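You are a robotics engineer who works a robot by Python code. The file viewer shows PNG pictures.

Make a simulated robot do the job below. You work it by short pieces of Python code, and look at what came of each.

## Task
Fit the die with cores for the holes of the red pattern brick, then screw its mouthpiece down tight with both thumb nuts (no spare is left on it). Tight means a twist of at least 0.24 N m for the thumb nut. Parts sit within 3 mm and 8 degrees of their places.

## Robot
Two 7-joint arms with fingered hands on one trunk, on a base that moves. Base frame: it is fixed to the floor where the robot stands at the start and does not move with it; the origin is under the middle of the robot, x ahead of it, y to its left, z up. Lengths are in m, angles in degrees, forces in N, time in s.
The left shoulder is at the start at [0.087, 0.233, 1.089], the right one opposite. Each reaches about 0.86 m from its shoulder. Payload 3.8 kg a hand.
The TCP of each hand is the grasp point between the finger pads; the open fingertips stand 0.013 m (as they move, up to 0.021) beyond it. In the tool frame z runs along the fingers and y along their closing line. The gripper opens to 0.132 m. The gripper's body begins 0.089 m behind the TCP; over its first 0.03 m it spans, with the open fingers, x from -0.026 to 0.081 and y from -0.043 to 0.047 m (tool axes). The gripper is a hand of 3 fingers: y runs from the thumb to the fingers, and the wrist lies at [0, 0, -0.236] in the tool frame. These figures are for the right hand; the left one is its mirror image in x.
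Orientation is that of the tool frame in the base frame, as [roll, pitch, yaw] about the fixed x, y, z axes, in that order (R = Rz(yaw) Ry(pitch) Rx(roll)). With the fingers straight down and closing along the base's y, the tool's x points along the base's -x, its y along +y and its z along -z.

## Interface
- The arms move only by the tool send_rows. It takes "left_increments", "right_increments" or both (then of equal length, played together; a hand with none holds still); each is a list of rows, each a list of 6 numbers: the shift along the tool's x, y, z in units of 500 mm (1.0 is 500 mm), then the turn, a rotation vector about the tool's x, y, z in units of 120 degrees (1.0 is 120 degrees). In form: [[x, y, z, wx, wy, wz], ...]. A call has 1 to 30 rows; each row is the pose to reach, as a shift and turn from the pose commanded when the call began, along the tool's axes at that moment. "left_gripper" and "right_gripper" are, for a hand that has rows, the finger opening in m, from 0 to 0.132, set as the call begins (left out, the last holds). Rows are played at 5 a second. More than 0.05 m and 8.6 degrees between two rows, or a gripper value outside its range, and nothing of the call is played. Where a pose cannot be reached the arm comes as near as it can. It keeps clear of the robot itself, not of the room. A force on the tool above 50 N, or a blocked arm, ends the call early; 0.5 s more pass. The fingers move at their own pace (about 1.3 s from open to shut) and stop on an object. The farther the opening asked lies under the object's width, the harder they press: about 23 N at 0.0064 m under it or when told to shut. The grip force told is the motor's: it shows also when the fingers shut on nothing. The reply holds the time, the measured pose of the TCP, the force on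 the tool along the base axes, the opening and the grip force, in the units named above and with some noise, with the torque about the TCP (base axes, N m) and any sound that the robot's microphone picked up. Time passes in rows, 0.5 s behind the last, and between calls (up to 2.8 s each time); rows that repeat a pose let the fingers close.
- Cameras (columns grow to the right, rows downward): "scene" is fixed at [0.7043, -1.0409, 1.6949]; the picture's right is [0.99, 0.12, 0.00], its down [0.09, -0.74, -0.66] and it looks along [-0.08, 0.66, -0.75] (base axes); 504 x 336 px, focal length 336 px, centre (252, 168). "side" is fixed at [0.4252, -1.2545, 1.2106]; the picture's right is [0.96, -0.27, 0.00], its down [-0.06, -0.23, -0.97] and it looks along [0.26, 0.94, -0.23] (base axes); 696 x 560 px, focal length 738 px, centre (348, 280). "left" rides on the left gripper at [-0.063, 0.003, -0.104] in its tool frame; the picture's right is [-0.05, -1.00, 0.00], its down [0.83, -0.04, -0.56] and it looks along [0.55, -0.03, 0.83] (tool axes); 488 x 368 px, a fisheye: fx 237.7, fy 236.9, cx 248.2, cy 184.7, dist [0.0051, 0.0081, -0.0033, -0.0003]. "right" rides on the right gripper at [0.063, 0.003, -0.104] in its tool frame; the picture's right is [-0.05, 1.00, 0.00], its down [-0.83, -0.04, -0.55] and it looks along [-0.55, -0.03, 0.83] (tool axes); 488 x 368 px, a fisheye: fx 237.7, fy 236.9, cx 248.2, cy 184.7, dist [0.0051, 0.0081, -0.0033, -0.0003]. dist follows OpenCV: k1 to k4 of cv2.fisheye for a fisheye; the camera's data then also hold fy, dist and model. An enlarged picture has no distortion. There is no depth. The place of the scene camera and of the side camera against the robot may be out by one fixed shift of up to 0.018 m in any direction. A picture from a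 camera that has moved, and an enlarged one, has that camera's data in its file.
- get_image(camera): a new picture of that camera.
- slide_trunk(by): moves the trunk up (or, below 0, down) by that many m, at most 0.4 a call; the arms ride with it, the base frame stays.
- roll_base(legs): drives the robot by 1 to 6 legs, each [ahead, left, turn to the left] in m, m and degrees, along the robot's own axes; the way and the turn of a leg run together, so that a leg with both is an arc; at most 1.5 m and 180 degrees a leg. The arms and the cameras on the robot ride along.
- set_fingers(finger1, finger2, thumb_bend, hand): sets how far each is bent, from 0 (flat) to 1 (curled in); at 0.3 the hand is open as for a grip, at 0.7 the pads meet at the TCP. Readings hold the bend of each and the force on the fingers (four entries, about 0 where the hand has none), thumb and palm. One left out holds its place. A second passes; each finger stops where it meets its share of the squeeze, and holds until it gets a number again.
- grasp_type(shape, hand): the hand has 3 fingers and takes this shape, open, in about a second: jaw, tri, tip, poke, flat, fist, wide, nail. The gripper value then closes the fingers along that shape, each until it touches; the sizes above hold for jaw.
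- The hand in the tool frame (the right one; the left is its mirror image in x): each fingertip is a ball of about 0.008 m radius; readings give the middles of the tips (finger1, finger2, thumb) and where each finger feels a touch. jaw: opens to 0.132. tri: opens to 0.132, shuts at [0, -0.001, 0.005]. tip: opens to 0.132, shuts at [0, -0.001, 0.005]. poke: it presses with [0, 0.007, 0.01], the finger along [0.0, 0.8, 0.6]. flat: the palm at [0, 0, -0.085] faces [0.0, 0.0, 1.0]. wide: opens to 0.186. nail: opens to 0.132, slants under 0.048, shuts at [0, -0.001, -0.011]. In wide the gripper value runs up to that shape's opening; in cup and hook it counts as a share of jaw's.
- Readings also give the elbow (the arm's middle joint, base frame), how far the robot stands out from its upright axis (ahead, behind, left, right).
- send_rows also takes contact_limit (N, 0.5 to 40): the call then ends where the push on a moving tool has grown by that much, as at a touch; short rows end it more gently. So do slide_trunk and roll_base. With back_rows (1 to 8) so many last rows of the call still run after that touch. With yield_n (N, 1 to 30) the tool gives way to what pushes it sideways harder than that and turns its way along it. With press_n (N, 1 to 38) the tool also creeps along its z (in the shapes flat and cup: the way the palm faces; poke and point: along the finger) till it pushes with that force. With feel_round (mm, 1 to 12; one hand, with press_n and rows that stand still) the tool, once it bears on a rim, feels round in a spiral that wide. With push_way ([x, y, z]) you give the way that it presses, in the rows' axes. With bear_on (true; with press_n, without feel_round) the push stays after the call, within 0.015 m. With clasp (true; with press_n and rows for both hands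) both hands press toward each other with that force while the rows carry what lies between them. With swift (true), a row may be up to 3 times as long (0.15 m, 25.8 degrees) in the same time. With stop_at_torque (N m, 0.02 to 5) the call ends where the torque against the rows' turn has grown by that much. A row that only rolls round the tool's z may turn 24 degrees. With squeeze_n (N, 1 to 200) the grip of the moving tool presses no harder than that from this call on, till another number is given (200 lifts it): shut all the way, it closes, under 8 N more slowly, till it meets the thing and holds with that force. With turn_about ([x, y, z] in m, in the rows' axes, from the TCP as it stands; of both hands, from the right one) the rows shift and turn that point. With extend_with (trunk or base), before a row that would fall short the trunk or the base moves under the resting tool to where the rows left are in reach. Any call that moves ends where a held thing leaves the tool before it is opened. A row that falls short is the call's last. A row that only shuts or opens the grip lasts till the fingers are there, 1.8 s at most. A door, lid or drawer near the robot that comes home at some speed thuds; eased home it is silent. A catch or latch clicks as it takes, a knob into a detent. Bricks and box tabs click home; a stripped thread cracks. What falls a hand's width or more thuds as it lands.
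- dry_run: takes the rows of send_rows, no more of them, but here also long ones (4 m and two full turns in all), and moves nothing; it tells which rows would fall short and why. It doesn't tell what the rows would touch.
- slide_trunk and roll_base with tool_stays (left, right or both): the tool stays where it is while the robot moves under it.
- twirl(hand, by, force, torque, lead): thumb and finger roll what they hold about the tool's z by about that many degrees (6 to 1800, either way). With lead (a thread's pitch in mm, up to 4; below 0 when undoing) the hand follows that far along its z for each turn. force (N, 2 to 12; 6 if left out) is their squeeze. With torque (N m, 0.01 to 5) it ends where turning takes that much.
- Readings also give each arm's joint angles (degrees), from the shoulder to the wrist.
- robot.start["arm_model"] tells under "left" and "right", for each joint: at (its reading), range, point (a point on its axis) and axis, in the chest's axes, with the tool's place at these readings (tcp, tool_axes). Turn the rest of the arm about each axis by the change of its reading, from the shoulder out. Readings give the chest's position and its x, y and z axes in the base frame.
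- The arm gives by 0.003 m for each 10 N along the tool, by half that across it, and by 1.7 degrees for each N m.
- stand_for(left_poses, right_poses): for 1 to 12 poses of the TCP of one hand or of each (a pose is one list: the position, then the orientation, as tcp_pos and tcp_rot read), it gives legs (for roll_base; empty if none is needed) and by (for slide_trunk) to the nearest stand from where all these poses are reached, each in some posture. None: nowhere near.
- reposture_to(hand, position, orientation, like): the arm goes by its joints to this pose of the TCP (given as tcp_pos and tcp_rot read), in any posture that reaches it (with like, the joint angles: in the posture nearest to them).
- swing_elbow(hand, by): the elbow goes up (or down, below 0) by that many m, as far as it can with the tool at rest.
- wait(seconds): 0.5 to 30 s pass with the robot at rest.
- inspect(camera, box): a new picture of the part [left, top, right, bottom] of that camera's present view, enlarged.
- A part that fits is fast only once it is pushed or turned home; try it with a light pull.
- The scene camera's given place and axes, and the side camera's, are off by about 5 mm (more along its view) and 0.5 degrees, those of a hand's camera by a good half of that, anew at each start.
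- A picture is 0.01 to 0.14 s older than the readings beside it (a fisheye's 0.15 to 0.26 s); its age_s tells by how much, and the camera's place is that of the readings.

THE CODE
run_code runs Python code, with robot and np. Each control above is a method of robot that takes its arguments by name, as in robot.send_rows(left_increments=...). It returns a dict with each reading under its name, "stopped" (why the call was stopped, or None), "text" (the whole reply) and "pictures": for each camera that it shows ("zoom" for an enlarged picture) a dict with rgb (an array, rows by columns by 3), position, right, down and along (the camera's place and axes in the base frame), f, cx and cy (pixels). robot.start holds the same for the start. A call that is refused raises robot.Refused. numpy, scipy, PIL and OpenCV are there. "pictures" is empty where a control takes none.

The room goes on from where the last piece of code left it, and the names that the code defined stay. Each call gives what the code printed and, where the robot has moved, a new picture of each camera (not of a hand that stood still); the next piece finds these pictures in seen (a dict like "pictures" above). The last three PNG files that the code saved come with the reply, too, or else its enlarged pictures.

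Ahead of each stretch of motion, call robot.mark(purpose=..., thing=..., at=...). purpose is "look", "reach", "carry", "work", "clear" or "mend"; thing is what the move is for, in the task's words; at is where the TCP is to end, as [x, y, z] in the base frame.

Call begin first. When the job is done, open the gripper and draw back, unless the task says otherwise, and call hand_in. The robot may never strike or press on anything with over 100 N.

Request:
begin()

```text
The code runs in /workdir/runs/start0.
clock: 0.0
left_tcp_pos: [0.503, 0.0954, 1.1091]
left_tcp_rot: [179.9, -0.1, -180.0]
left_wrist_force: [-0.5, -0.7, 0.1]
left_ft_torque: [0.01, -0.02, 0.02]
left_width: 0.132
left_grasp_force: 0.1
left_shape: jaw
left_bend: [0.3, 0.3, 0.3]
left_finger forces: [0.0, 0.0, 0.0, 0.1, 0.0, 0.0]
left_fingertips: [[-0.0114, 0.0732, 0.0053], [0.0123, 0.0737, 0.0052], [0.0008, -0.0753, 0.004]]
left_joint angles: [136.7, 53.2, -69.0, 81.5, -67.4, 110.8, -25.3]
left_elbow: [0.3601, 0.3296, 1.2292]
right_tcp_pos: [0.3086, -0.3125, 1.2137]
right_tcp_rot: [-180.0, 0.0, -180.0]
right_wrist_force: [0.3, -0.2, 0.1]
right_ft_torque: [-0.02, 0.01, -0.01]
right_width: 0.1319
right_grasp_force: 0.1
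right_shape: jaw
right_bend: [0.3, 0.3, 0.3]
right_finger forces: [0.0, 0.0, 0.1, 0.0, 0.0, 0.0]
right_fingertips: [[0.0119, 0.0738, 0.0055], [-0.0115, 0.0742, 0.0047], [0.0007, -0.0754, 0.004]]
right_joint angles: [42.7, 139.6, 22.4, 96.4, -33.1, 112.9, 124.8]
right_elbow: [0.0833, -0.45, 1.3083]
trunk travel left (down, up): [-0.375, 0.107]
robot x, y, heading: [0.0009, -0.0001, -0.1]
stands out: [0.591, 0.28, 0.401, 0.53]
chest position: [0.0406, -0.0004, 1.0739]
chest axes: [[0.8929, 0.0, -0.4503], [0.0, 1.0, 0.0], [0.4503, 0.0, 0.8929]]
at 0 s; pictures: scene, right, left, side
```

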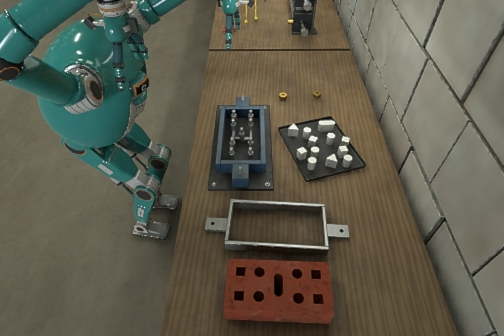

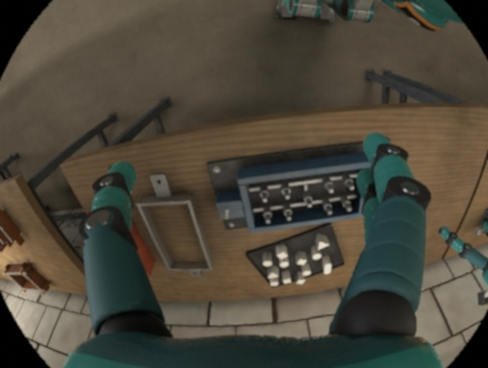

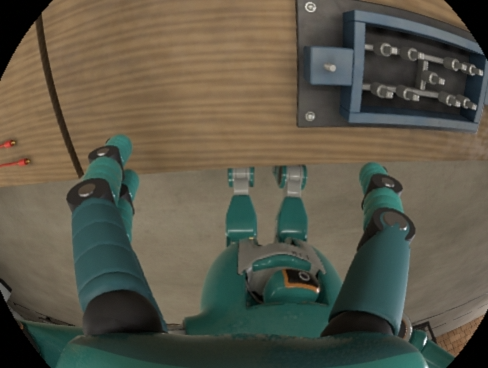

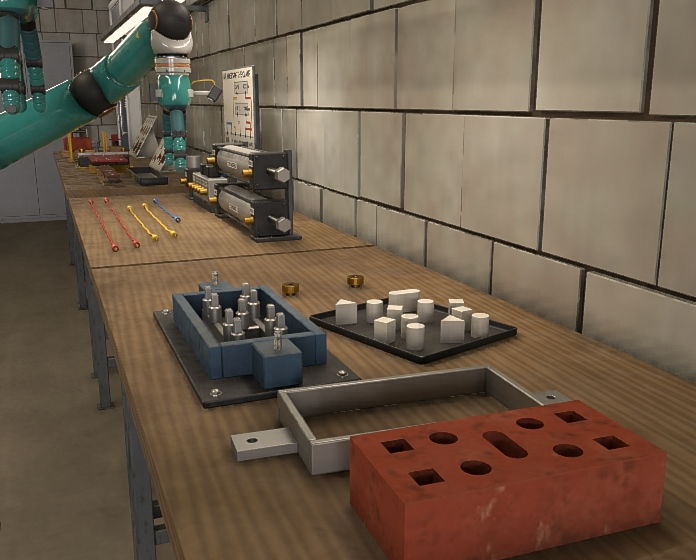

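```python
import numpy as np, cv2
from PIL import Image
print(robot.start.keys())
for k,v in robot.start['pictures'].items():
    print(k,{a:(b if a!='rgb' else b.shape) for a,b in v.items()})
print(robot.start['arm_model'])
Z={}
def zoom(cam,box,name):
    r=robot.inspect(camera=cam,box=box)
    p=r['pictures']['zoom']; Z[name]=p
    Image.fromarray(p['rgb']).save(name+'.png')
    print(name,{a:(b if a!='rgb' else b.shape) for a,b in p.items()})
    return p
zoom('scene',[200,85,290,195],'s_die')
zoom('scene',[270,105,375,190],'s_tray')
zoom('scene',[195,190,360,330],'s_brick')
```

```text
dict_keys(['stopped', 'text', 'clock', 'left_tcp_pos', 'left_tcp_rot', 'left_wrist_force', 'left_ft_torque', 'left_width', 'left_grasp_force', 'left_shape', 'left_bend', 'left_finger forces', 'left_fingertips', 'left_joint angles', 'left_elbow', 'right_tcp_pos', 'right_tcp_rot', 'right_wrist_force', 'right_ft_torque', 'right_width', 'right_grasp_force', 'right_shape', 'right_bend', 'right_finger forces', 'right_fingertips', 'right_joint angles', 'right_elbow', 'trunk travel left (down, up)', 'robot x, y, heading', 'stands out', 'chest position', 'chest axes', 'pictures', 'arm_model'])
scene {'position': array([ 0.7043, -1.0409,  1.6949]), 'right': array([0.9928, 0.12  , 0.    ]), 'down': array([ 0.0901, -0.7449, -0.6611]), 'along': array([-0.0794,  0.6563, -0.7503]), 'f': 335.7, 'cx': 252.0, 'cy': 168.0, 'age_s': 0.041, 'rgb': (336, 504, 3)}
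right {'position': array([ 0.2457, -0.3094,  1.3165]), 'right': array([ 0.0523,  0.9986, -0.0025]), 'down': array([ 0.8293, -0.042 ,  0.5573]), 'along': array([ 0.5564, -0.0312, -0.8303]), 'f': 237.7, 'cx': 248.2, 'cy': 184.7, 'fy': 236.9, 'dist': array([ 0.0051,  0.0081, -0.0033, -0.0003]), 'model': 'fisheye', 'age_s': 0.196, 'rgb': (368, 488, 3)}
left {'position': array([0.5663, 0.0995, 1.2122]), 'right': array([ 5.260e-02, -9.986e-01,  7.000e-04]), 'down': array([-0.8304, -0.0434,  0.5556]), 'along': array([-0.5547, -0.0298, -0.8315]), 'f': 237.7, 'cx': 248.2, 'cy': 184.7, 'fy': 236.9, 'dist': array([ 0.0051,  0.0081, -0.0033, -0.0003]), 'model': 'fisheye', 'age_s': 0.195, 'rgb': (368, 488, 3)}
side {'position': array([ 0.4252, -1.2545,  1.2106]), 'right': array([ 0.9627, -0.2704,  0.    ]), 'down': array([-0.0632, -0.225 , -0.9723]), 'along': array([ 0.2629,  0.9361, -0.2337]), 'f': 738.0, 'cx': 348.0, 'cy': 280.0, 'age_s': 0.033, 'rgb': (560, 696, 3)}
{'left': {'at': [136.66, 53.22, -69.02, 81.49, -67.43, 110.83, -25.31], 'range': [[-66.0, 170.0], [-23.0, 147.0], [-147.0, 147.0], [2.0, 144.0], [-164.0, 164.0], [-115.0, 115.0], [-172.0, 172.0]], 'point': [[0.02, 0.1739, 0.0], [0.034, 0.2325, 0.0337], [0.0877, 0.27, 0.1048], [0.2164, 0.3306, 0.2825], [0.2509, 0.2656, 0.3497], [0.2908, 0.0946, 0.4504], [0.3156, 0.0946, 0.4013]], 'axis': [[0.0, -0.9553, -0.2955], [-0.7273, -0.2028, 0.6556], [-0.555, -0.3881, -0.7357], [0.8236, -0.1326, -0.5514], [-0.1973, 0.8446, -0.4977], [0.8071, 0.4281, 0.4065], [-0.4499, 0.0002, 0.8931]], 'slides': [False, False, False, False, False, False, False], 'tcp': [0.3972, 0.0946, 0.2394], 'tool_axes': [[-0.8931, -0.0007, -0.4499], [-0.0005, 1.0, -0.0005], [0.4499, -0.0002, -0.8931]]}, 'right': {'at': [42.67, 139.65, 22.43, 96.42, -33.08, 112.95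, 124.8], 'range': [[-66.0, 170.0], [-23.0, 147.0], [-147.0, 147.0], [2.0, 144.0], [-164.0, 164.0], [-115.0, 115.0], [-172.0, 172.0]], 'point': [[0.02, -0.1739, 0.0], [0.0338, -0.2413, 0.0052], [-0.0014, -0.308, 0.0657], [-0.0698, -0.4503, 0.2297], [-0.0315, -0.419, 0.3163], [0.0696, -0.3128, 0.4558], [0.0944, -0.3128, 0.4067]], 'axis': [[0.0, -0.9553, 0.2955], [-0.7352, -0.2003, -0.6476], [-0.3638, -0.6895, 0.6263], [-0.8092, 0.5669, 0.1541], [0.4991, 0.5251, 0.6894], [-0.5089, 0.8215, -0.2572], [0.4513, 0.0002, -0.8924]], 'slides': [False, False, False, False, False, False, False], 'tcp': [0.1762, -0.3128, 0.2449], 'tool_axes': [[-0.8924, 0.0005, -0.4513], [0.0004, 1.0, 0.0004], [0.4513, 0.0002, -0.8924]]}}
s_die {'position': array([ 0.7043, -1.0409,  1.6949]), 'right': array([0.9928, 0.12  , 0.    ]), 'down': array([ 0.0901, -0.7449, -0.6611]), 'along': array([-0.0794,  0.6563, -0.7503]), 'f': 1025.4, 'cx': 273.4, 'cy': 253.5, 'age_s': 0.041, 'rgb': (336, 504, 3)}
s_tray {'position': array([ 0.7043, -1.0409,  1.6949]), 'right': array([0.9928, 0.12  , 0.    ]), 'down': array([ 0.0901, -0.7449, -0.6611]), 'along': array([-0.0794,  0.6563, -0.7503]), 'f': 1327.0, 'cx': -26.7, 'cy': 249.0, 'age_s': 0.041, 'rgb': (336, 504, 3)}
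s_brick {'position': array([ 0.7043, -1.0409,  1.6949]), 'right': array([0.9928, 0.12  , 0.    ]), 'down': array([ 0.0901, -0.7449, -0.6611]), 'along': array([-0.0794,  0.6563, -0.7503]), 'f': 805.7, 'cx': 190.8, 'cy': -52.8, 'age_s': 0.041, 'rgb': (336, 504, 3)}
at 0 s; pictures: s_die.png, s_tray.png, s_brick.png
```

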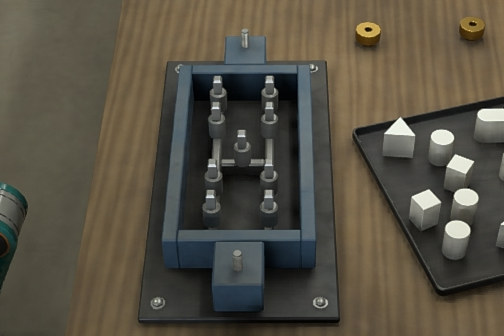

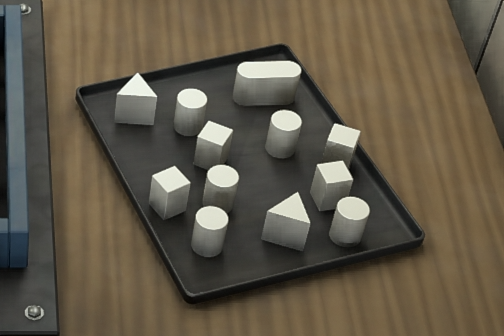

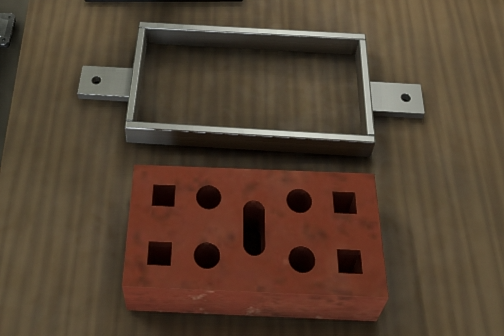

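```python
def zoom(cam,box,name,up=2):
    r=robot.inspect(camera=cam,box=box)
    p=r['pictures']['zoom']; Z[name]=p
    im=Image.fromarray(p['rgb'])
    if up!=1: im=im.resize((im.width*up,im.height*up),Image.BICUBIC)
    im.save(name+'.png')
    print(name,{a:(b if a!='rgb' else b.shape) for a,b in p.items() if a in('f','cx','cy','rgb')})
    return p
zoom('scene',[202,108,286,164],'s_die2')
zoom('side',[170,255,320,395],'d_die')
zoom('side',[305,265,525,365],'d_tray')
```

```text
s_die2 {'f': 2014.3, 'cx': 300.0, 'cy': 360.0, 'rgb': (336, 504, 3)}
d_die {'f': 2951.9, 'cx': 760.0, 'cy': 100.0, 'rgb': (560, 696, 3)}
d_tray {'f': 2334.7, 'cx': 136.0, 'cy': 169.3, 'rgb': (560, 696, 3)}
at 0 s; pictures: s_die2.png, d_die.png, d_tray.png
```

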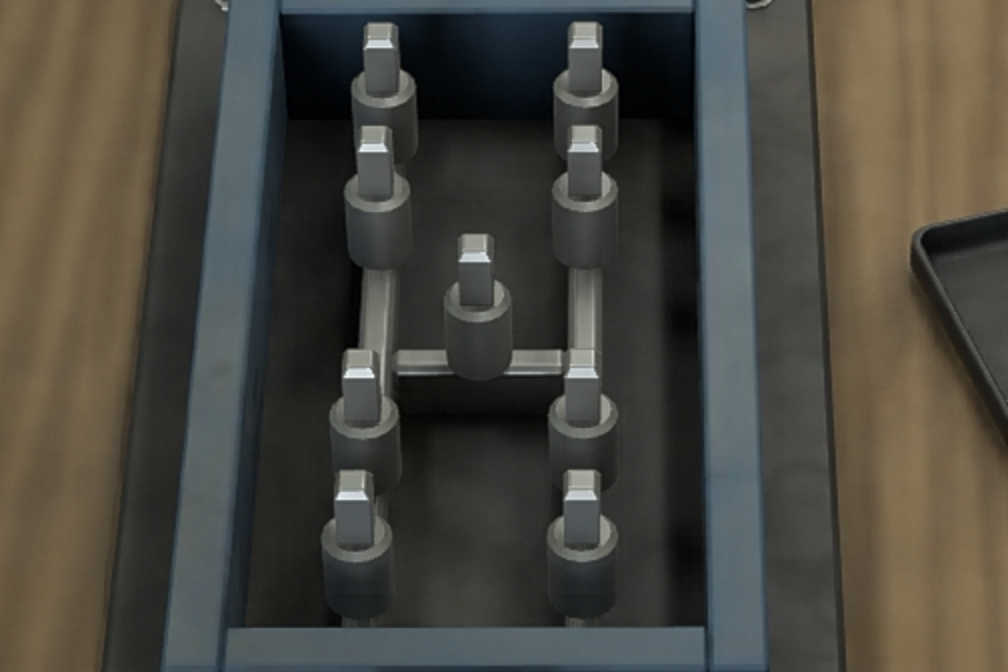

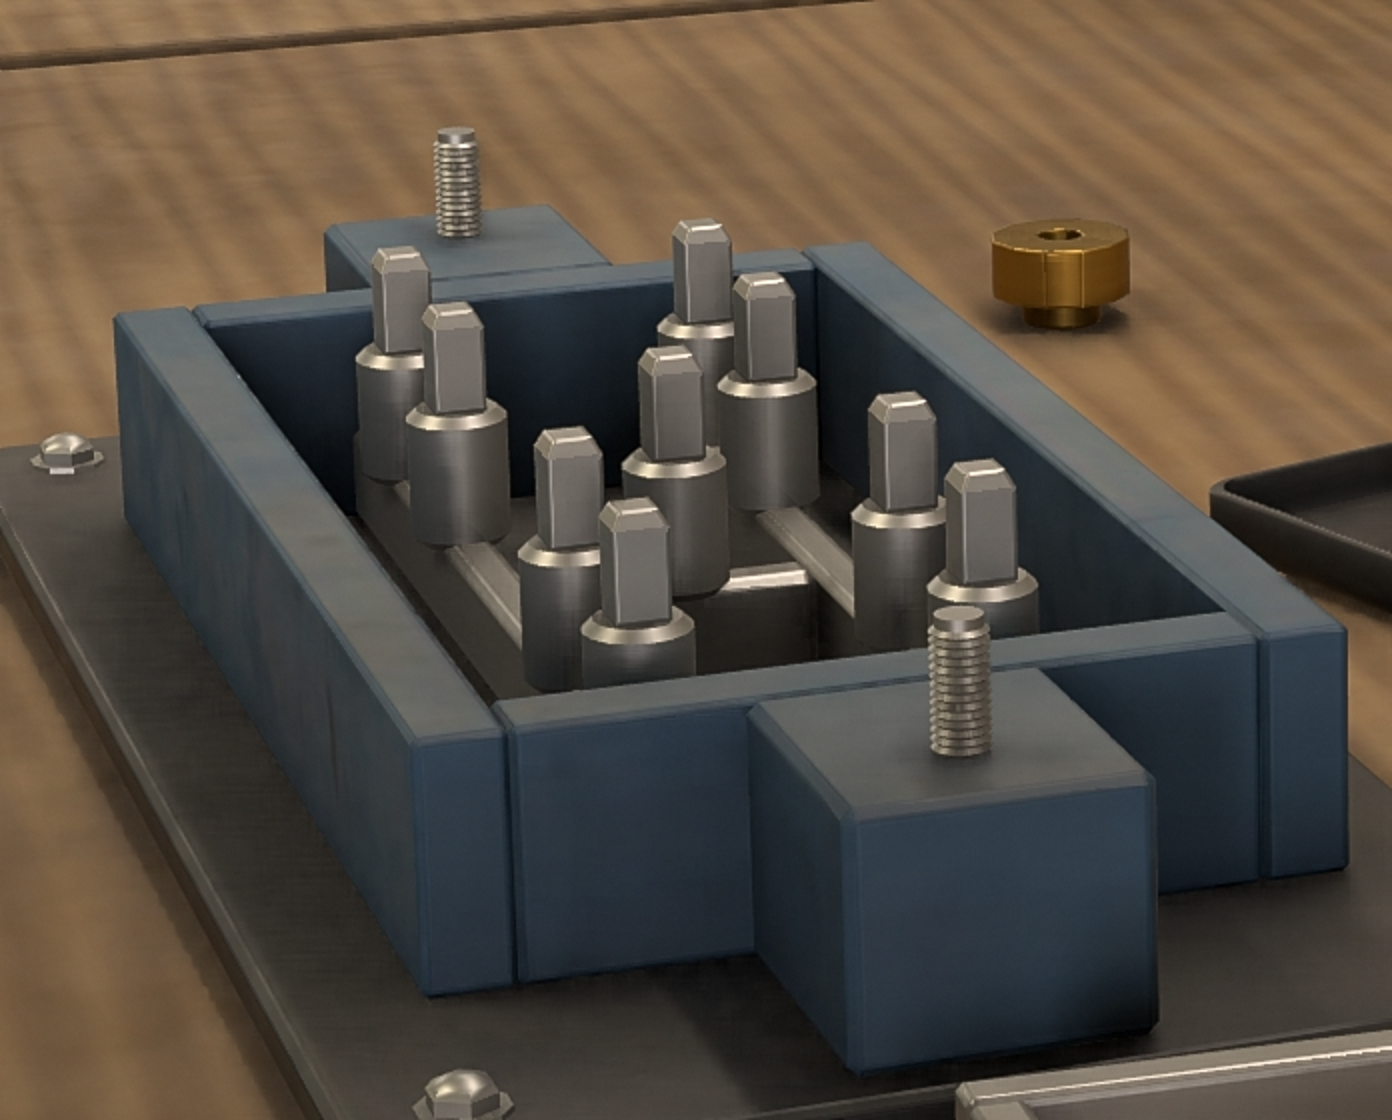

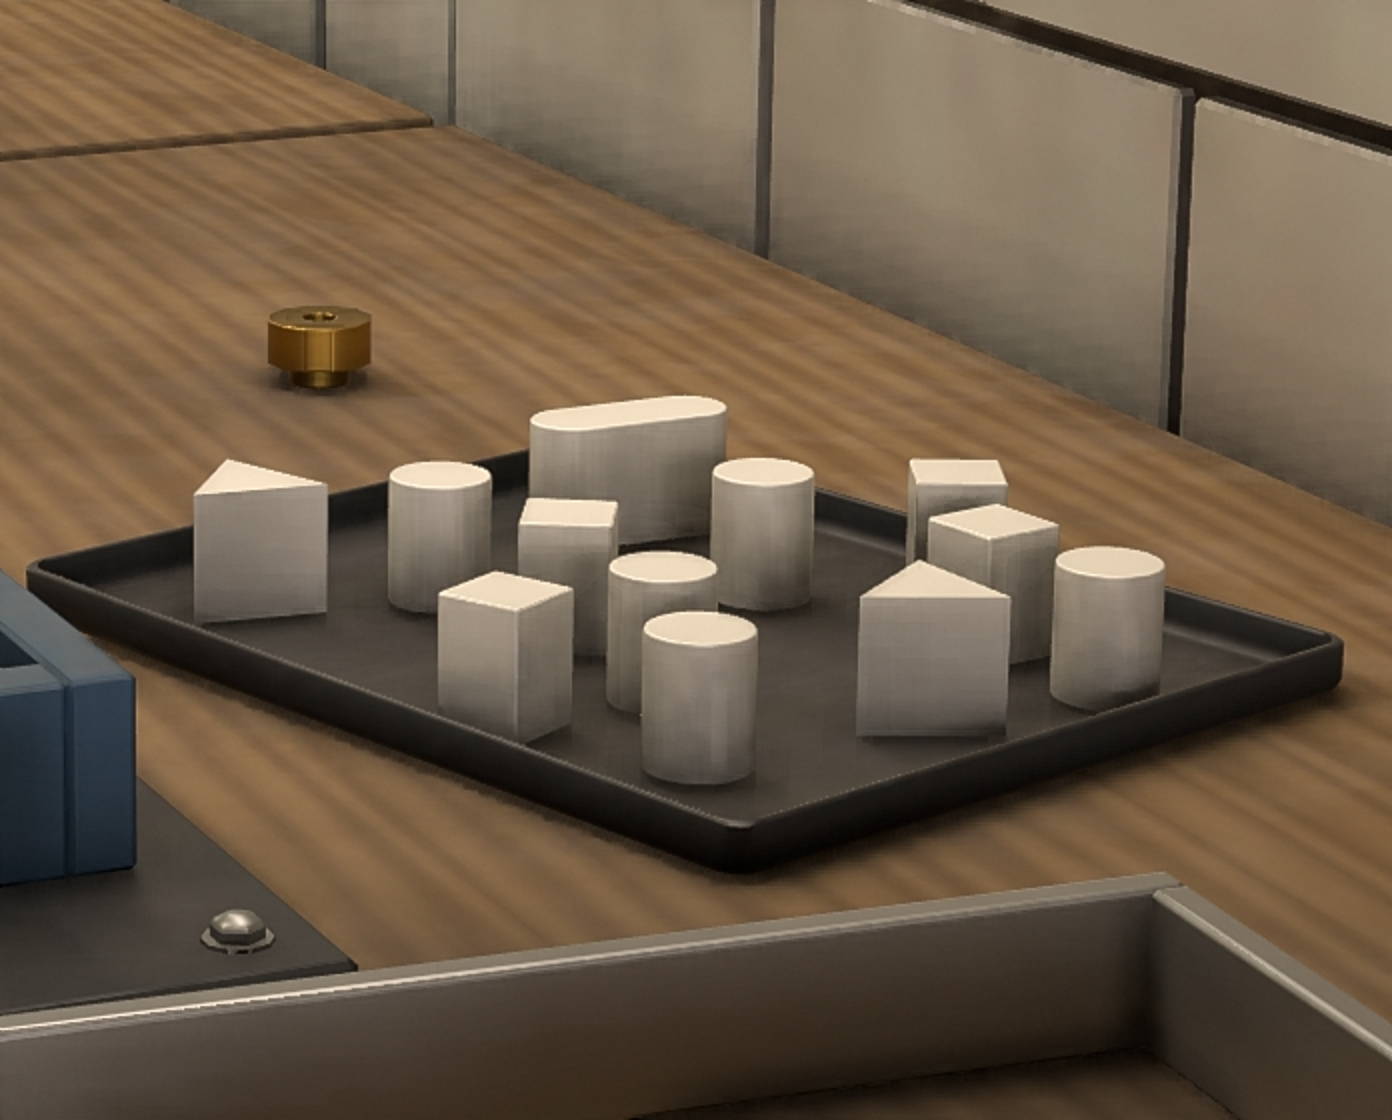

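```python
zoom('side',[220,350,600,490],'d_mouth')
zoom('side',[340,390,680,560],'d_brick')
zoom('right',[195,135,375,295],'r0')
```

```text
d_mouth {'f': 1351.6, 'cx': 234.4, 'cy': 47.2, 'rgb': (560, 696, 3)}
d_brick {'f': 1510.7, 'cx': 16.4, 'cy': -13.2, 'rgb': (560, 696, 3)}
r0 {'f': 550.2, 'cx': 135.1, 'cy': 154.6, 'rgb': (488, 488, 3)}
at 0 s; pictures: d_mouth.png, d_brick.png, r0.png
```

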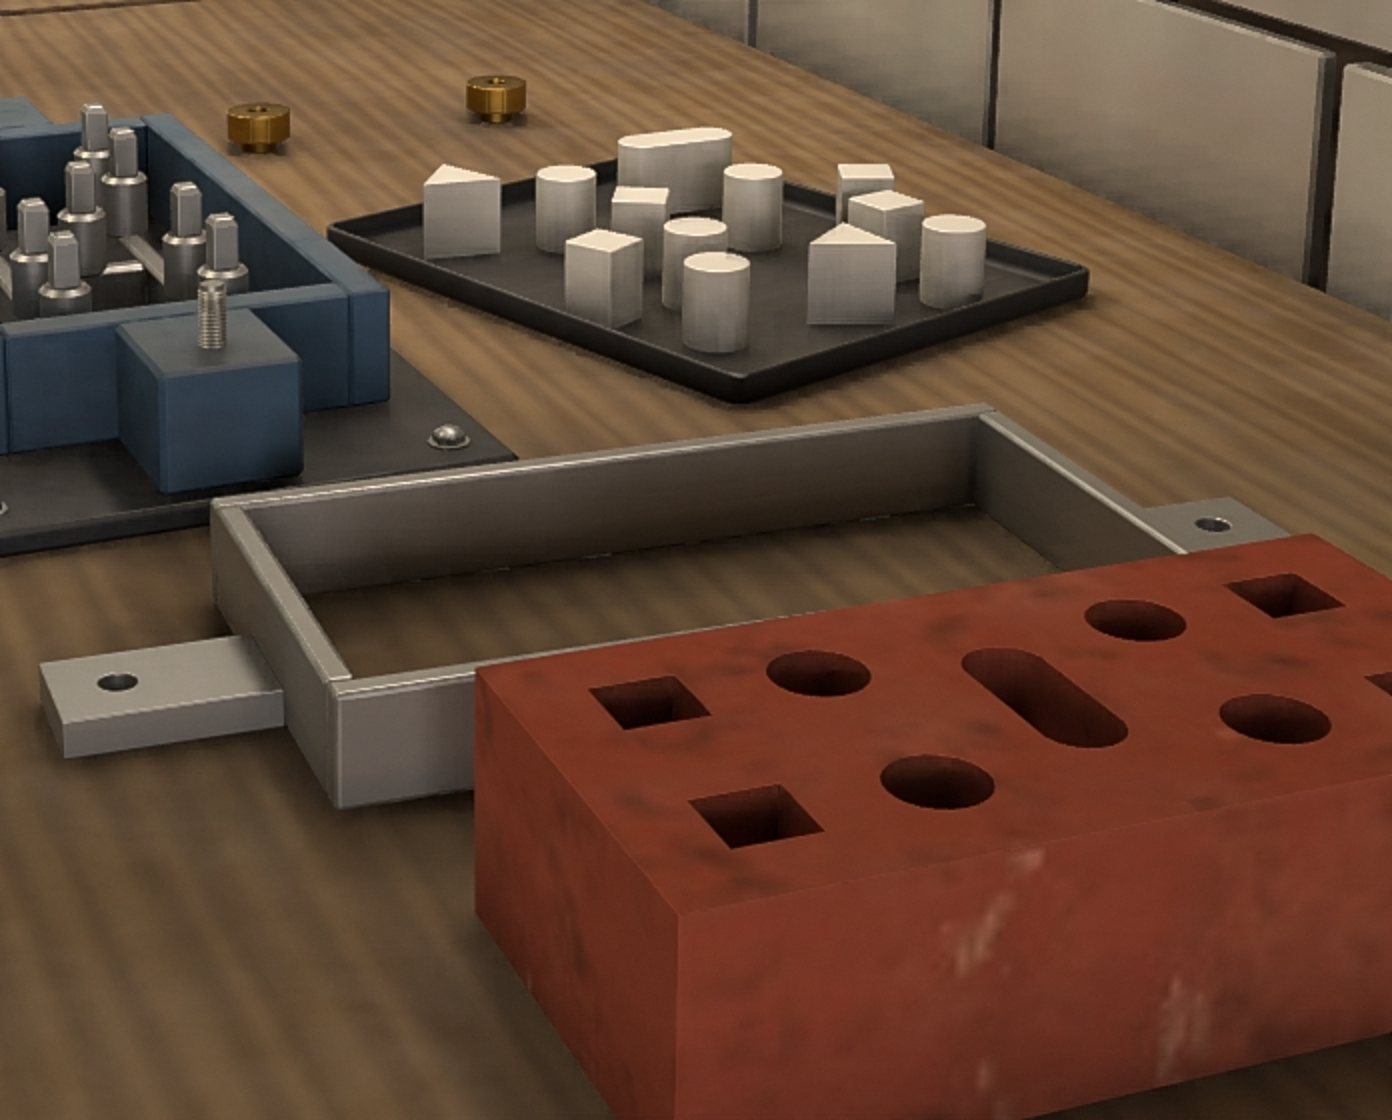

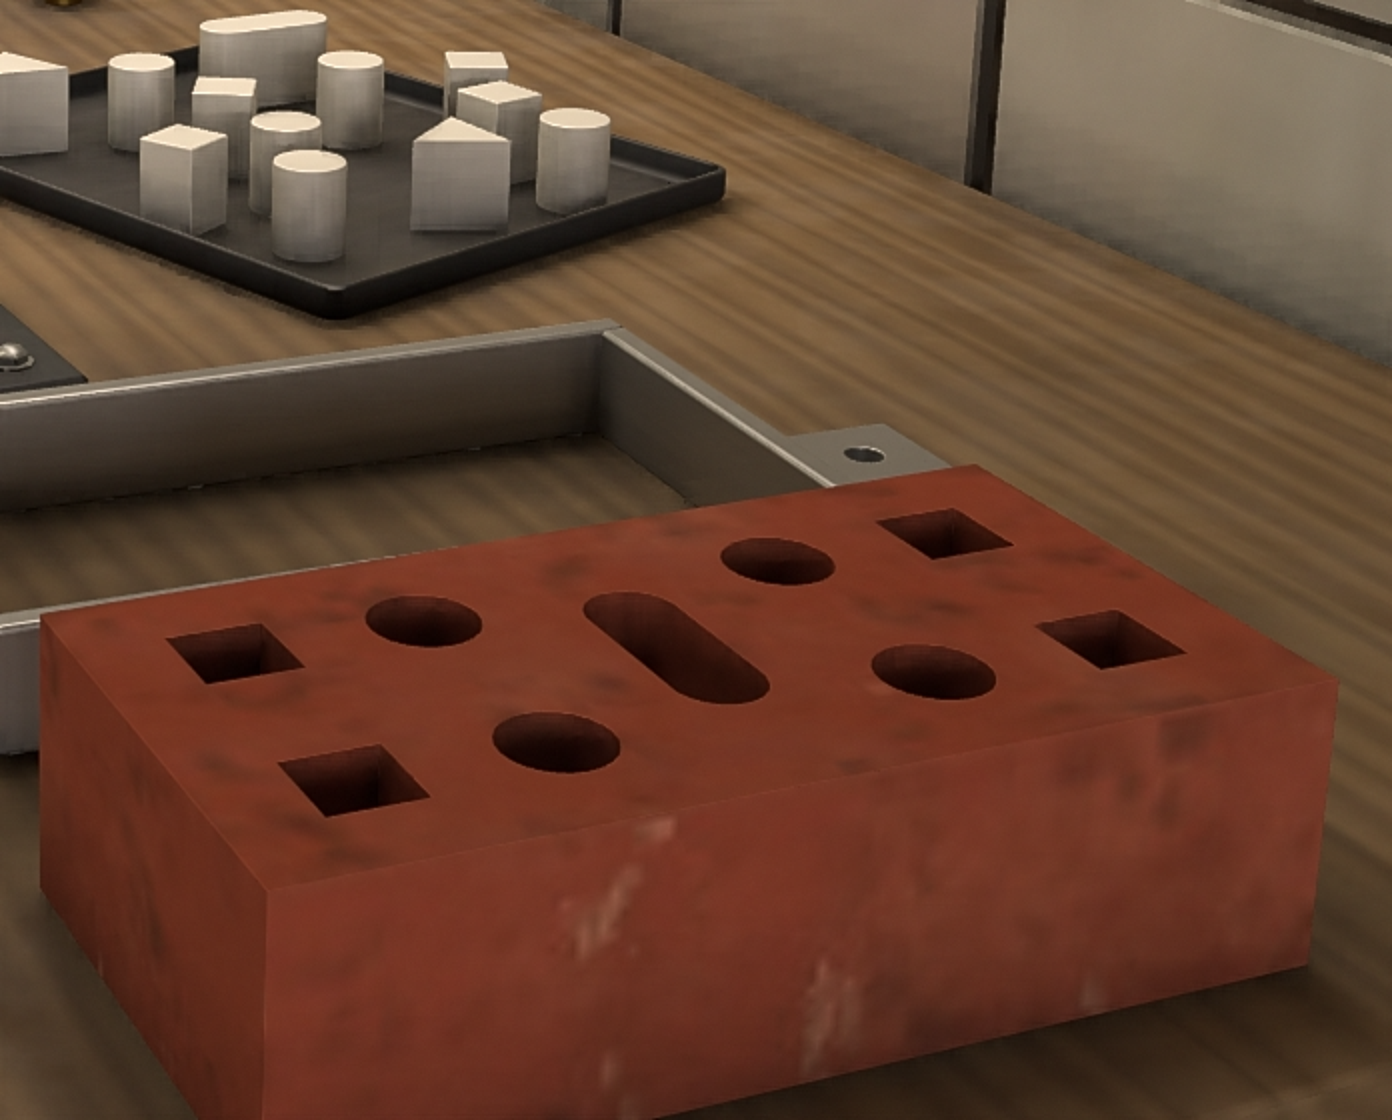

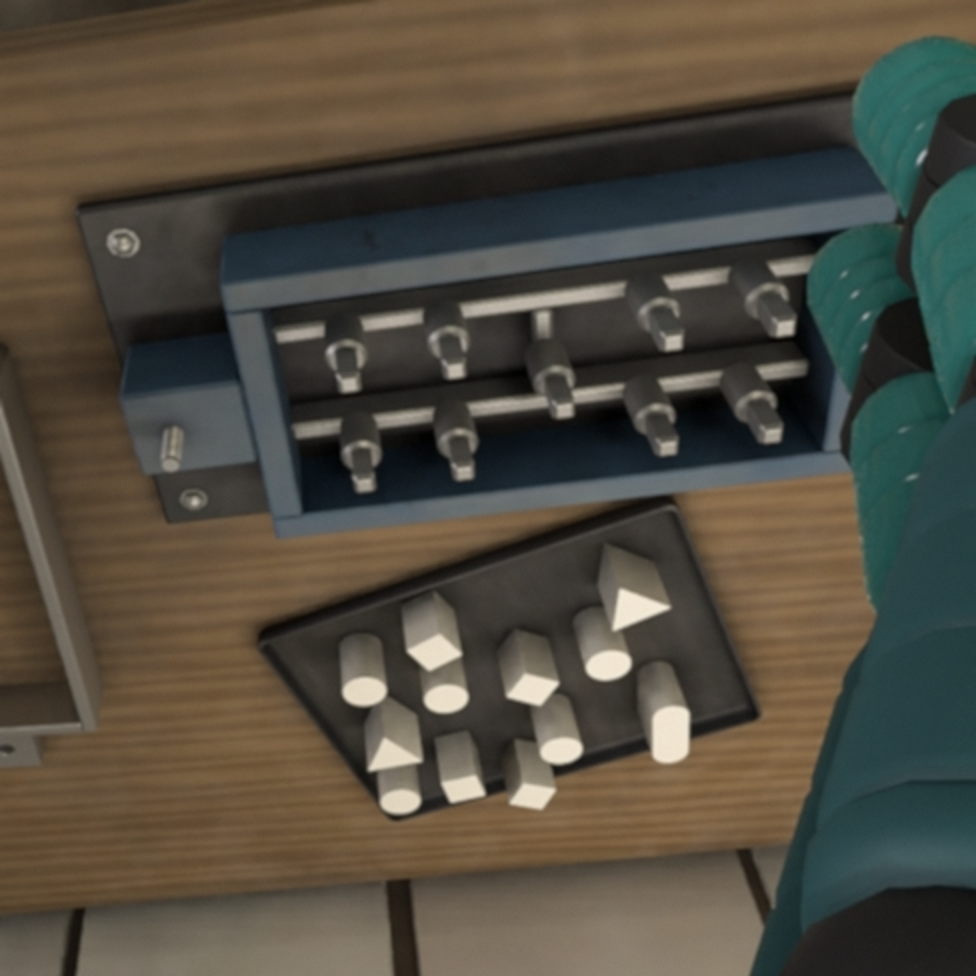

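```python
zoom('left',[290,0,488,140],'l0')
zoom('scene',[280,114,364,170],'s_tray2')
zoom('scene',[222,250,342,330],'s_brick2')
```

```text
l0 {'f': 248.4, 'cx': -44.9, 'cy': 532.5, 'rgb': (488, 488, 3)}
s_tray2 {'f': 2014.3, 'cx': -168.0, 'cy': 324.0, 'rgb': (336, 504, 3)}
s_brick2 {'f': 1410.0, 'cx': 126.0, 'cy': -344.4, 'rgb': (336, 504, 3)}
at 0 s; pictures: l0.png, s_tray2.png, s_brick2.png
```

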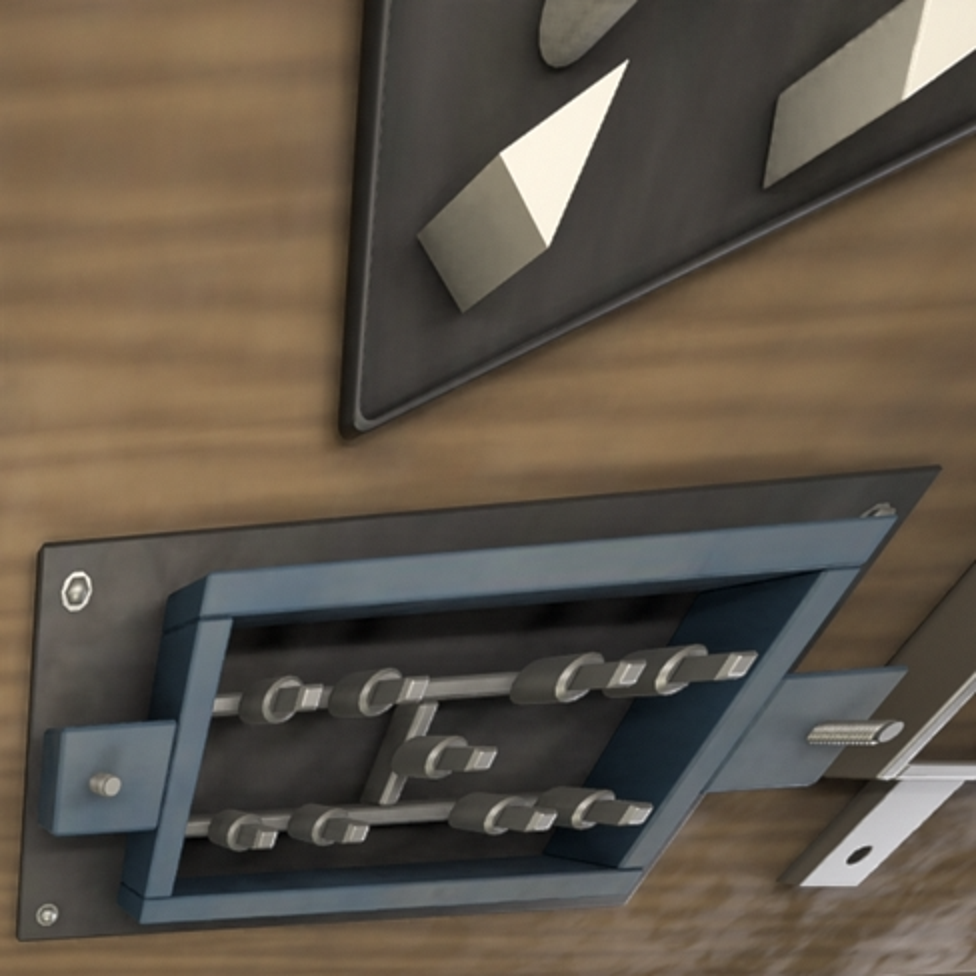

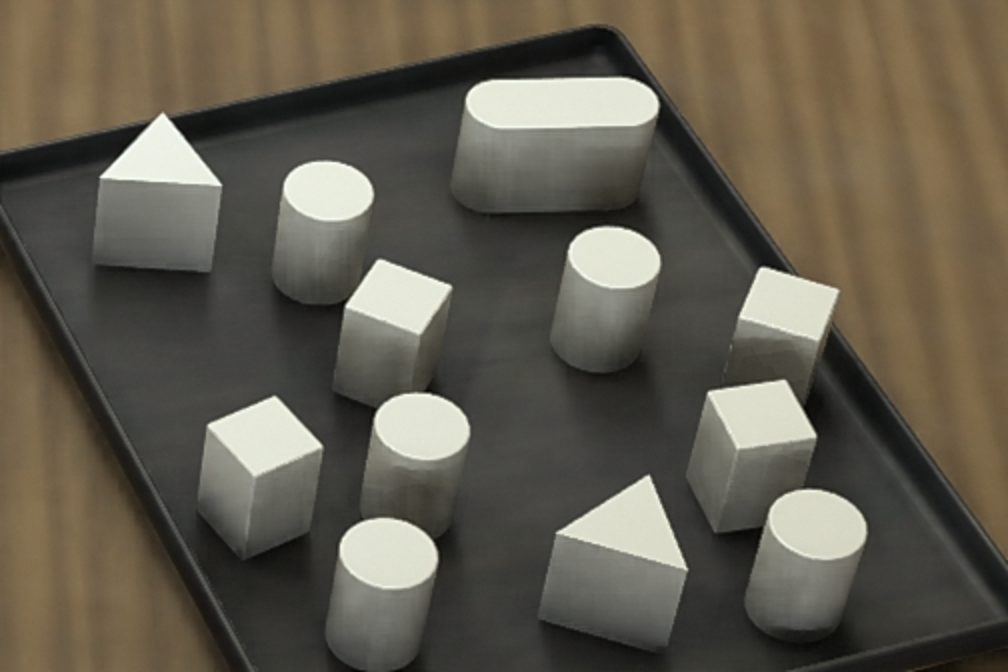

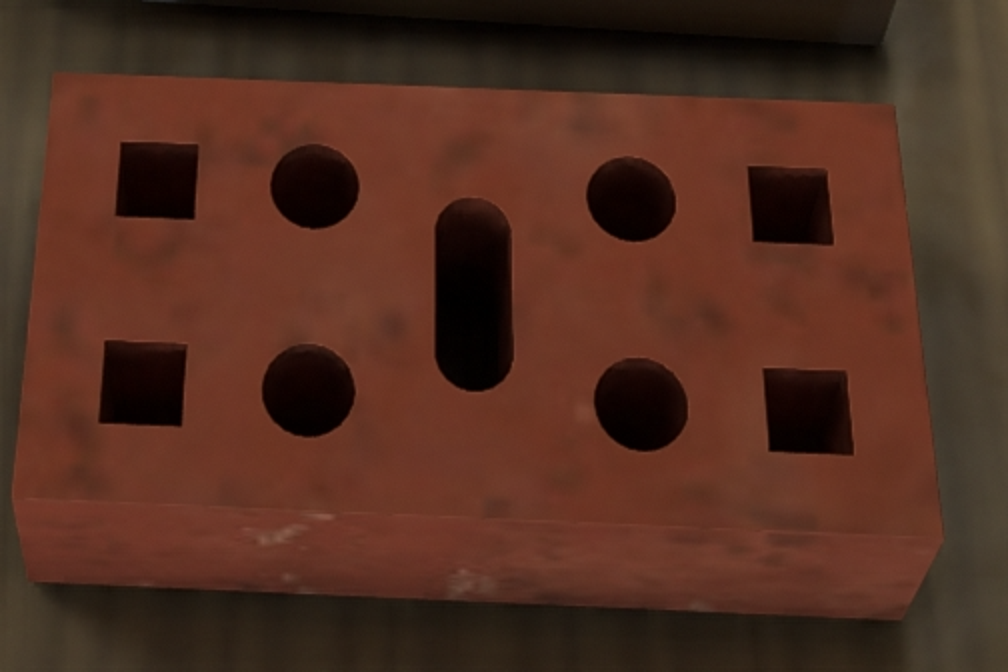

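```python
from scipy.optimize import least_squares
from scipy.spatial.transform import Rotation as Rot
np.set_printoptions(precision=4,suppress=True,linewidth=160)
def camR(p): 
    R=np.stack([p['right'],p['down'],p['along']],1); U,S,Vt=np.linalg.svd(R); return U@Vt
def ray(p,u,v,up=2):
    u=u/up; v=v/up
    d=np.array([(u-p['cx'])/p['f'],(v-p['cy'])/p['f'],1.]); d=camR(p)@d
    return np.array(p['position']),d/np.linalg.norm(d)
def tri(rays):
    A=np.zeros((3,3));b=np.zeros(3)
    for o,d in rays:
        M=np.eye(3)-np.outer(d,d);A+=M;b+=M@o
    X=np.linalg.solve(A,b)
    return X,[np.linalg.norm(np.cross(X-o,d)) for o,d in rays]
obs={}
def add(img,**kw):
    for k,v in kw.items(): obs.setdefault(k,{})[img]=v
add('s_die2',L1=(381,30),L2=(373,134),L3=(359,358),L4=(353,481),R1=(585,29),R2=(585,133),R3=(582,357),R4=(582,480),C=(475,243))
add('d_die',L1=(399,251),L2=(451,307),L3=(567,431),L4=(633,503),R1=(700,222),R2=(763,276),R3=(900,396),R4=(980,464),C=(670,351),SF=(456,131),SN=(959,611),N1=(1060,235))
add('r0',L1=(783,325),L2=(671,341),L3=(455,368),L4=(348,383),R1=(769,434),R2=(666,446),R3=(462,471),R4=(364,485),C=(562,409),SN=(171,463))
add('l0',R1=(313,697),R2=(419,688),R3=(634,673),R4=(742,665),L1=(267,839),L2=(358,832),L3=(543,819),L4=(639,812),C=(486,758),SF=(111,785),SN=(890,731))
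add('s_die',SF=(2*245,2*31),SN=(2*237.5,2*253),N1=(2*368.5,2*30),N2=(2*472,2*24.5))
add('s_tray2',cA=(328,190),cB=(613,257),cC=(421,426),cD=(388,553),cE=(818,524),qA=(399,296),qB=(264,435),qC=(789,304),qD=(761,414),slot=(562,103),tA0=(163,114),tA1=(100,179),tA2=(222,185))
add('d_tray',cA=(439,475),cB=(762,472),cC=(662,566),cD=(699,629),cE=(1110,562),qA=(568,512),qB=(506,591),qC=(957,472),qD=(993,521),slot=(628,413),tA0=(228,460),tA1=(194,494),tA2=(328,485),N2=(319,317))
add('r0',cA=(607,664),cB=(561,749),cC=(446,696),cD=(364,690),cE=(400,800),qA=(533,689),qB=(436,651),qC=(532,795),qD=(465,788),slot=(670,734),tA0=(670,604),tA1=(619,589),tA2=(618,629))
add('l0',tA0=(500,155),tA1=(549,247),tA2=(628,60))
for k,o in obs.items():
    if len(o)>1:
        X,e=tri([ray(Z[i],*uv) for i,uv in o.items()]); print(k,X,np.array(e)*1000)
```

```text
L1 [ 0.5249 -0.099   0.9237] [1.0255 7.0132 4.9976 5.6764]
L2 [ 0.5305 -0.1465  0.9238] [1.4234 7.0158 5.0483 6.1404]
L3 [ 0.5413 -0.2406  0.9239] [1.2716 6.8659 4.1173 6.3596]
L4 [ 0.547  -0.2883  0.924 ] [1.0613 7.0302 4.0637 6.3819]
R1 [ 0.586  -0.0924  0.9247] [1.0741 7.06   5.6913 6.0092]
R2 [ 0.5916 -0.1395  0.9246] [0.9409 6.9271 4.8475 5.9426]
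R3 [ 0.6021 -0.2343  0.925 ] [0.6282 6.7688 4.4671 5.9037]
R4 [ 0.6079 -0.2812  0.9249] [1.0179 6.6257 4.4451 5.6113]
C [ 0.5665 -0.1906  0.9244] [1.0404 6.9028 4.6746 6.0681]
SF [ 0.5443 -0.0038  0.9259] [5.7389 5.6265 2.9854]
SN [ 0.5874 -0.3722  0.9277] [6.4856 3.6181 5.4921 0.9826]
N1 [0.6917 0.087  0.8729] [3.5617 3.5617]
N2 [0.8282 0.1148 0.8734] [3.1678 3.1678]
cA [ 0.7885 -0.1392  0.8939] [3.6577 4.951  1.8168]
cB [ 0.8707 -0.1581  0.8937] [3.7382 4.8765 1.7627]
cC [ 0.8153 -0.2326  0.893 ] [3.7568 4.6983 1.5151]
cD [ 0.8063 -0.2821  0.893 ] [3.7227 5.0422 1.8951]
cE [ 0.922  -0.2585  0.8934] [4.1668 5.0922 1.8446]
qA [ 0.8094 -0.181   0.8936] [3.5503 4.9893 1.8882]
qB [ 0.7726 -0.2404  0.8927] [3.1546 4.5846 1.8783]
qC [ 0.9197 -0.1723  0.8938] [4.0122 5.0887 1.8254]
qD [ 0.9097 -0.2168  0.8934] [3.6502 4.9199 1.7741]
slot [ 0.8577 -0.0922  0.8941] [3.7518 5.0281 1.8069]
tA0 [ 0.7428 -0.1034  0.8893] [1.0077 6.2812 5.8594 5.4635]
tA1 [ 0.7257 -0.1349  0.89  ] [1.5519 6.7342 6.2272 5.7196]
tA2 [ 0.7614 -0.1324  0.8896] [1.6962 5.7661 4.4814 4.5552]
at 0 s; pictures: none, as the robot has not moved
```

```python
camof={'s_die':'scene','s_die2':'scene','s_tray2':'scene','d_die':'side','d_tray':'side','r0':'right','l0':'left'}
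CN=['scene','side','right','left']
def proj(p,X,corr=None,up=2):
    R=camR(p);o=np.array(p['position'],float)
    if corr is not None:
        o=o+R@corr[:3]; R=R@Rot.from_rotvec(corr[3:]).as_matrix()
    q=(np.atleast_2d(X)-o)@R
    return np.squeeze(np.stack([q[:,0]/q[:,2]*p['f']+p['cx'],q[:,1]/q[:,2]*p['f']+p['cy']],1))*up
keys=[k for k,o in obs.items() if len(o)>1]
X0=np.array([tri([ray(Z[i],*uv) for i,uv in obs[k].items()])[0] for k in keys])
def unpack(x):
    sh=x[:3]; c={n:x[3+6*i:9+6*i].copy() for i,n in enumerate(CN)}; return sh,c,x[27:].reshape(-1,3)
def full(sh,c):
    c={k:v.copy() for k,v in c.items()}
    c['scene'][:3]+=camR(Z['s_die']).T@sh; c['side'][:3]+=camR(Z['d_die']).T@sh
    return c
def res(x):
    sh,c0,P=unpack(x); c=full(sh,c0); r=[]
    for k,X in zip(keys,P):
        for i,uv in obs[k].items():
            r+=list((proj(Z[i],X,c[camof[i]])-uv)/1.2)
    r+=list(sh/0.009)
    for n in CN:
        s=1 if n in('scene','side') else .55
        r+=list(c0[n][:3]/(np.array([.003,.003,.005])*s))+list(c0[n][3:]/np.radians(.35*s))
    idx={k:i for i,k in enumerate(keys)}
    for grp in (['L1','L2','L3','L4','R1','R2','R3','R4','C'],['cA','cB','cC','cD','cE','qA','qB','qC','qD','slot','tA0','tA1','tA2'],['SF','SN']):
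        z=np.array([P[idx[k],2] for k in grp]); r+=list((z-z.mean())/0.0002)
    return np.array(r)
s=least_squares(res,np.r_[np.zeros(27),X0.ravel()],x_scale=1e-3)
sh,c0,P=unpack(s.x); CORR=full(sh,c0); W=dict(zip(keys,P))
print(s.cost,sh)
for n in CN: print(n,c0[n][:3]*1000,np.degrees(c0[n][3:]))
cov=np.linalg.inv(s.jac.T@s.jac); sd=np.sqrt(np.diag(cov))[27:].reshape(-1,3)
for k,X,e in zip(keys,P,sd): print(k,X,e*1000,[np.round(proj(Z[i],X,CORR[camof[i]])-uv,1).tolist() for i,uv in obs[k].items()])
```

```text
34.52066546734252 [ 0.0087 -0.0084 -0.0033]
scene [0.3509 0.1045 1.7229] [ 0.2744 -0.188   0.4058]
side [ 0.9824  0.0863 -3.0191] [-0.0906  0.0199 -0.0019]
right [ 1.2513 -0.3197 -1.5311] [ 0.3109  0.1235 -0.0389]
left [ 1.0084 -0.2276  0.135 ] [-0.1077 -0.089  -0.0605]
L1 [ 0.5287 -0.0974  0.919 ] [1.5427 1.3652 2.0379] [[-1.0, 0.2], [-0.1, -0.5], [0.4, 0.9], [0.4, -0.8]]
L2 [ 0.5342 -0.1454  0.919 ] [1.5456 1.3626 2.0377] [[0.5, -0.1], [-0.3, -0.4], [0.2, -0.4], [0.9, 0.3]]
L3 [ 0.5451 -0.2404  0.919 ] [1.5713 1.4593 2.0379] [[0.9, -0.9], [-0.6, 0.5], [-0.2, 1.1], [0.9, 1.2]]
L4 [ 0.5508 -0.2886  0.919 ] [1.5943 1.5533 2.0383] [[-0.0, -0.7], [0.3, 0.1], [0.0, 0.3], [0.6, 1.6]]
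R1 [ 0.5902 -0.0909  0.9192] [1.6406 1.3876 2.0401] [[-0.4, 1.1], [0.4, 0.3], [1.4, -0.4], [0.1, -0.2]]
R2 [ 0.5959 -0.1386  0.9192] [1.6481 1.3881 2.0401] [[-0.5, 0.5], [0.4, 0.1], [0.0, 0.8], [-0.8, 0.3]]
R3 [ 0.6066 -0.2342  0.9193] [1.6801 1.4872 2.0408] [[-0.4, 0.9], [0.5, 0.4], [0.4, 0.4], [-1.2, -0.0]]
R4 [ 0.6124 -0.2816  0.9192] [1.7057 1.5799 2.042 ] [[-0.2, -0.4], [-0.1, 0.3], [-0.2, -1.2], [0.1, -1.1]]
C [ 0.5706 -0.19    0.9191] [1.6042 1.4076 2.0388] [[0.1, 0.3], [0.1, -0.3], [0.0, -0.1], [-0.2, 0.4]]
SF [ 0.5494 -0.0049  0.9219] [1.5956 1.4799 2.0374] [[-0.3, -0.1], [0.7, -0.2], [0.3, -1.2]]
SN [ 0.5919 -0.3735  0.922 ] [1.7113 1.8044 2.0394] [[0.1, 0.0], [-0.4, -0.1], [-0.6, -0.6], [-0.1, 0.2]]
N1 [0.7006 0.0901 0.8658] [2.0339 2.7133 2.3304] [[0.2, 0.1], [-0.5, -0.3]]
N2 [0.838  0.1156 0.8666] [2.4915 2.924  2.3959] [[0.2, 0.1], [-0.1, -0.0]]
cA [ 0.7986 -0.1327  0.883 ] [2.1949 1.6261 2.1725] [[-0.2, 0.7], [0.3, -0.1], [1.1, -0.3]]
cB [ 0.8818 -0.1528  0.883 ] [2.4666 1.7446 2.1768] [[0.1, 0.4], [-0.1, -0.1], [0.4, 0.1]]
cC [ 0.8254 -0.2289  0.883 ] [2.2831 1.7274 2.1711] [[-0.2, -0.0], [-0.1, 0.4], [0.2, 1.0]]
cD [ 0.8161 -0.2793  0.8829] [2.2625 1.7918 2.1686] [[-0.4, 0.7], [0.3, -1.0], [0.6, -0.2]]
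cE [ 0.9334 -0.2553  0.883 ] [2.6533 1.9134 2.177 ] [[-0.5, 0.3], [0.3, 0.1], [0.9, 0.6]]
qA [ 0.8195 -0.1761  0.883 ] [2.26   1.6693 2.1725] [[-0.1, -0.2], [0.3, 0.1], [-0.0, -0.8]]
qB [ 0.782  -0.2373  0.8829] [2.1472 1.6853 2.168 ] [[0.9, 0.2], [-0.9, -1.0], [-1.1, -0.1]]
qC [ 0.9314 -0.1673  0.883 ] [2.6389 1.8269 2.1793] [[-0.4, 0.0], [0.4, 0.3], [0.6, 0.1]]
qD [ 0.9208 -0.2134  0.883 ] [2.6033 1.8443 2.1775] [[0.3, -0.5], [-0.2, 0.3], [-0.8, -0.4]]
slot [ 0.8689 -0.0851  0.883 ] [2.4301 1.7307 2.1777] [[-0.3, 0.0], [0.5, 0.3], [0.5, -0.4]]
tA0 [ 0.7487 -0.103   0.8828] [2.0411 1.5075 2.1674] [[-0.1, -0.4], [-0.9, 0.5], [0.4, 1.1], [0.7, -0.2]]
tA1 [ 0.7313 -0.1346  0.8831] [1.9865 1.502  2.1643] [[0.8, -0.8], [0.4, 0.9], [-0.1, -2.6], [0.2, 0.2]]
tA2 [ 0.7676 -0.1331  0.8829] [2.1004 1.5333 2.168 ] [[1.0, -0.8], [-1.1, -1.0], [-4.2, 0.0], [-1.1, -0.4]]
at 0 s; pictures: none, as the robot has not moved
```

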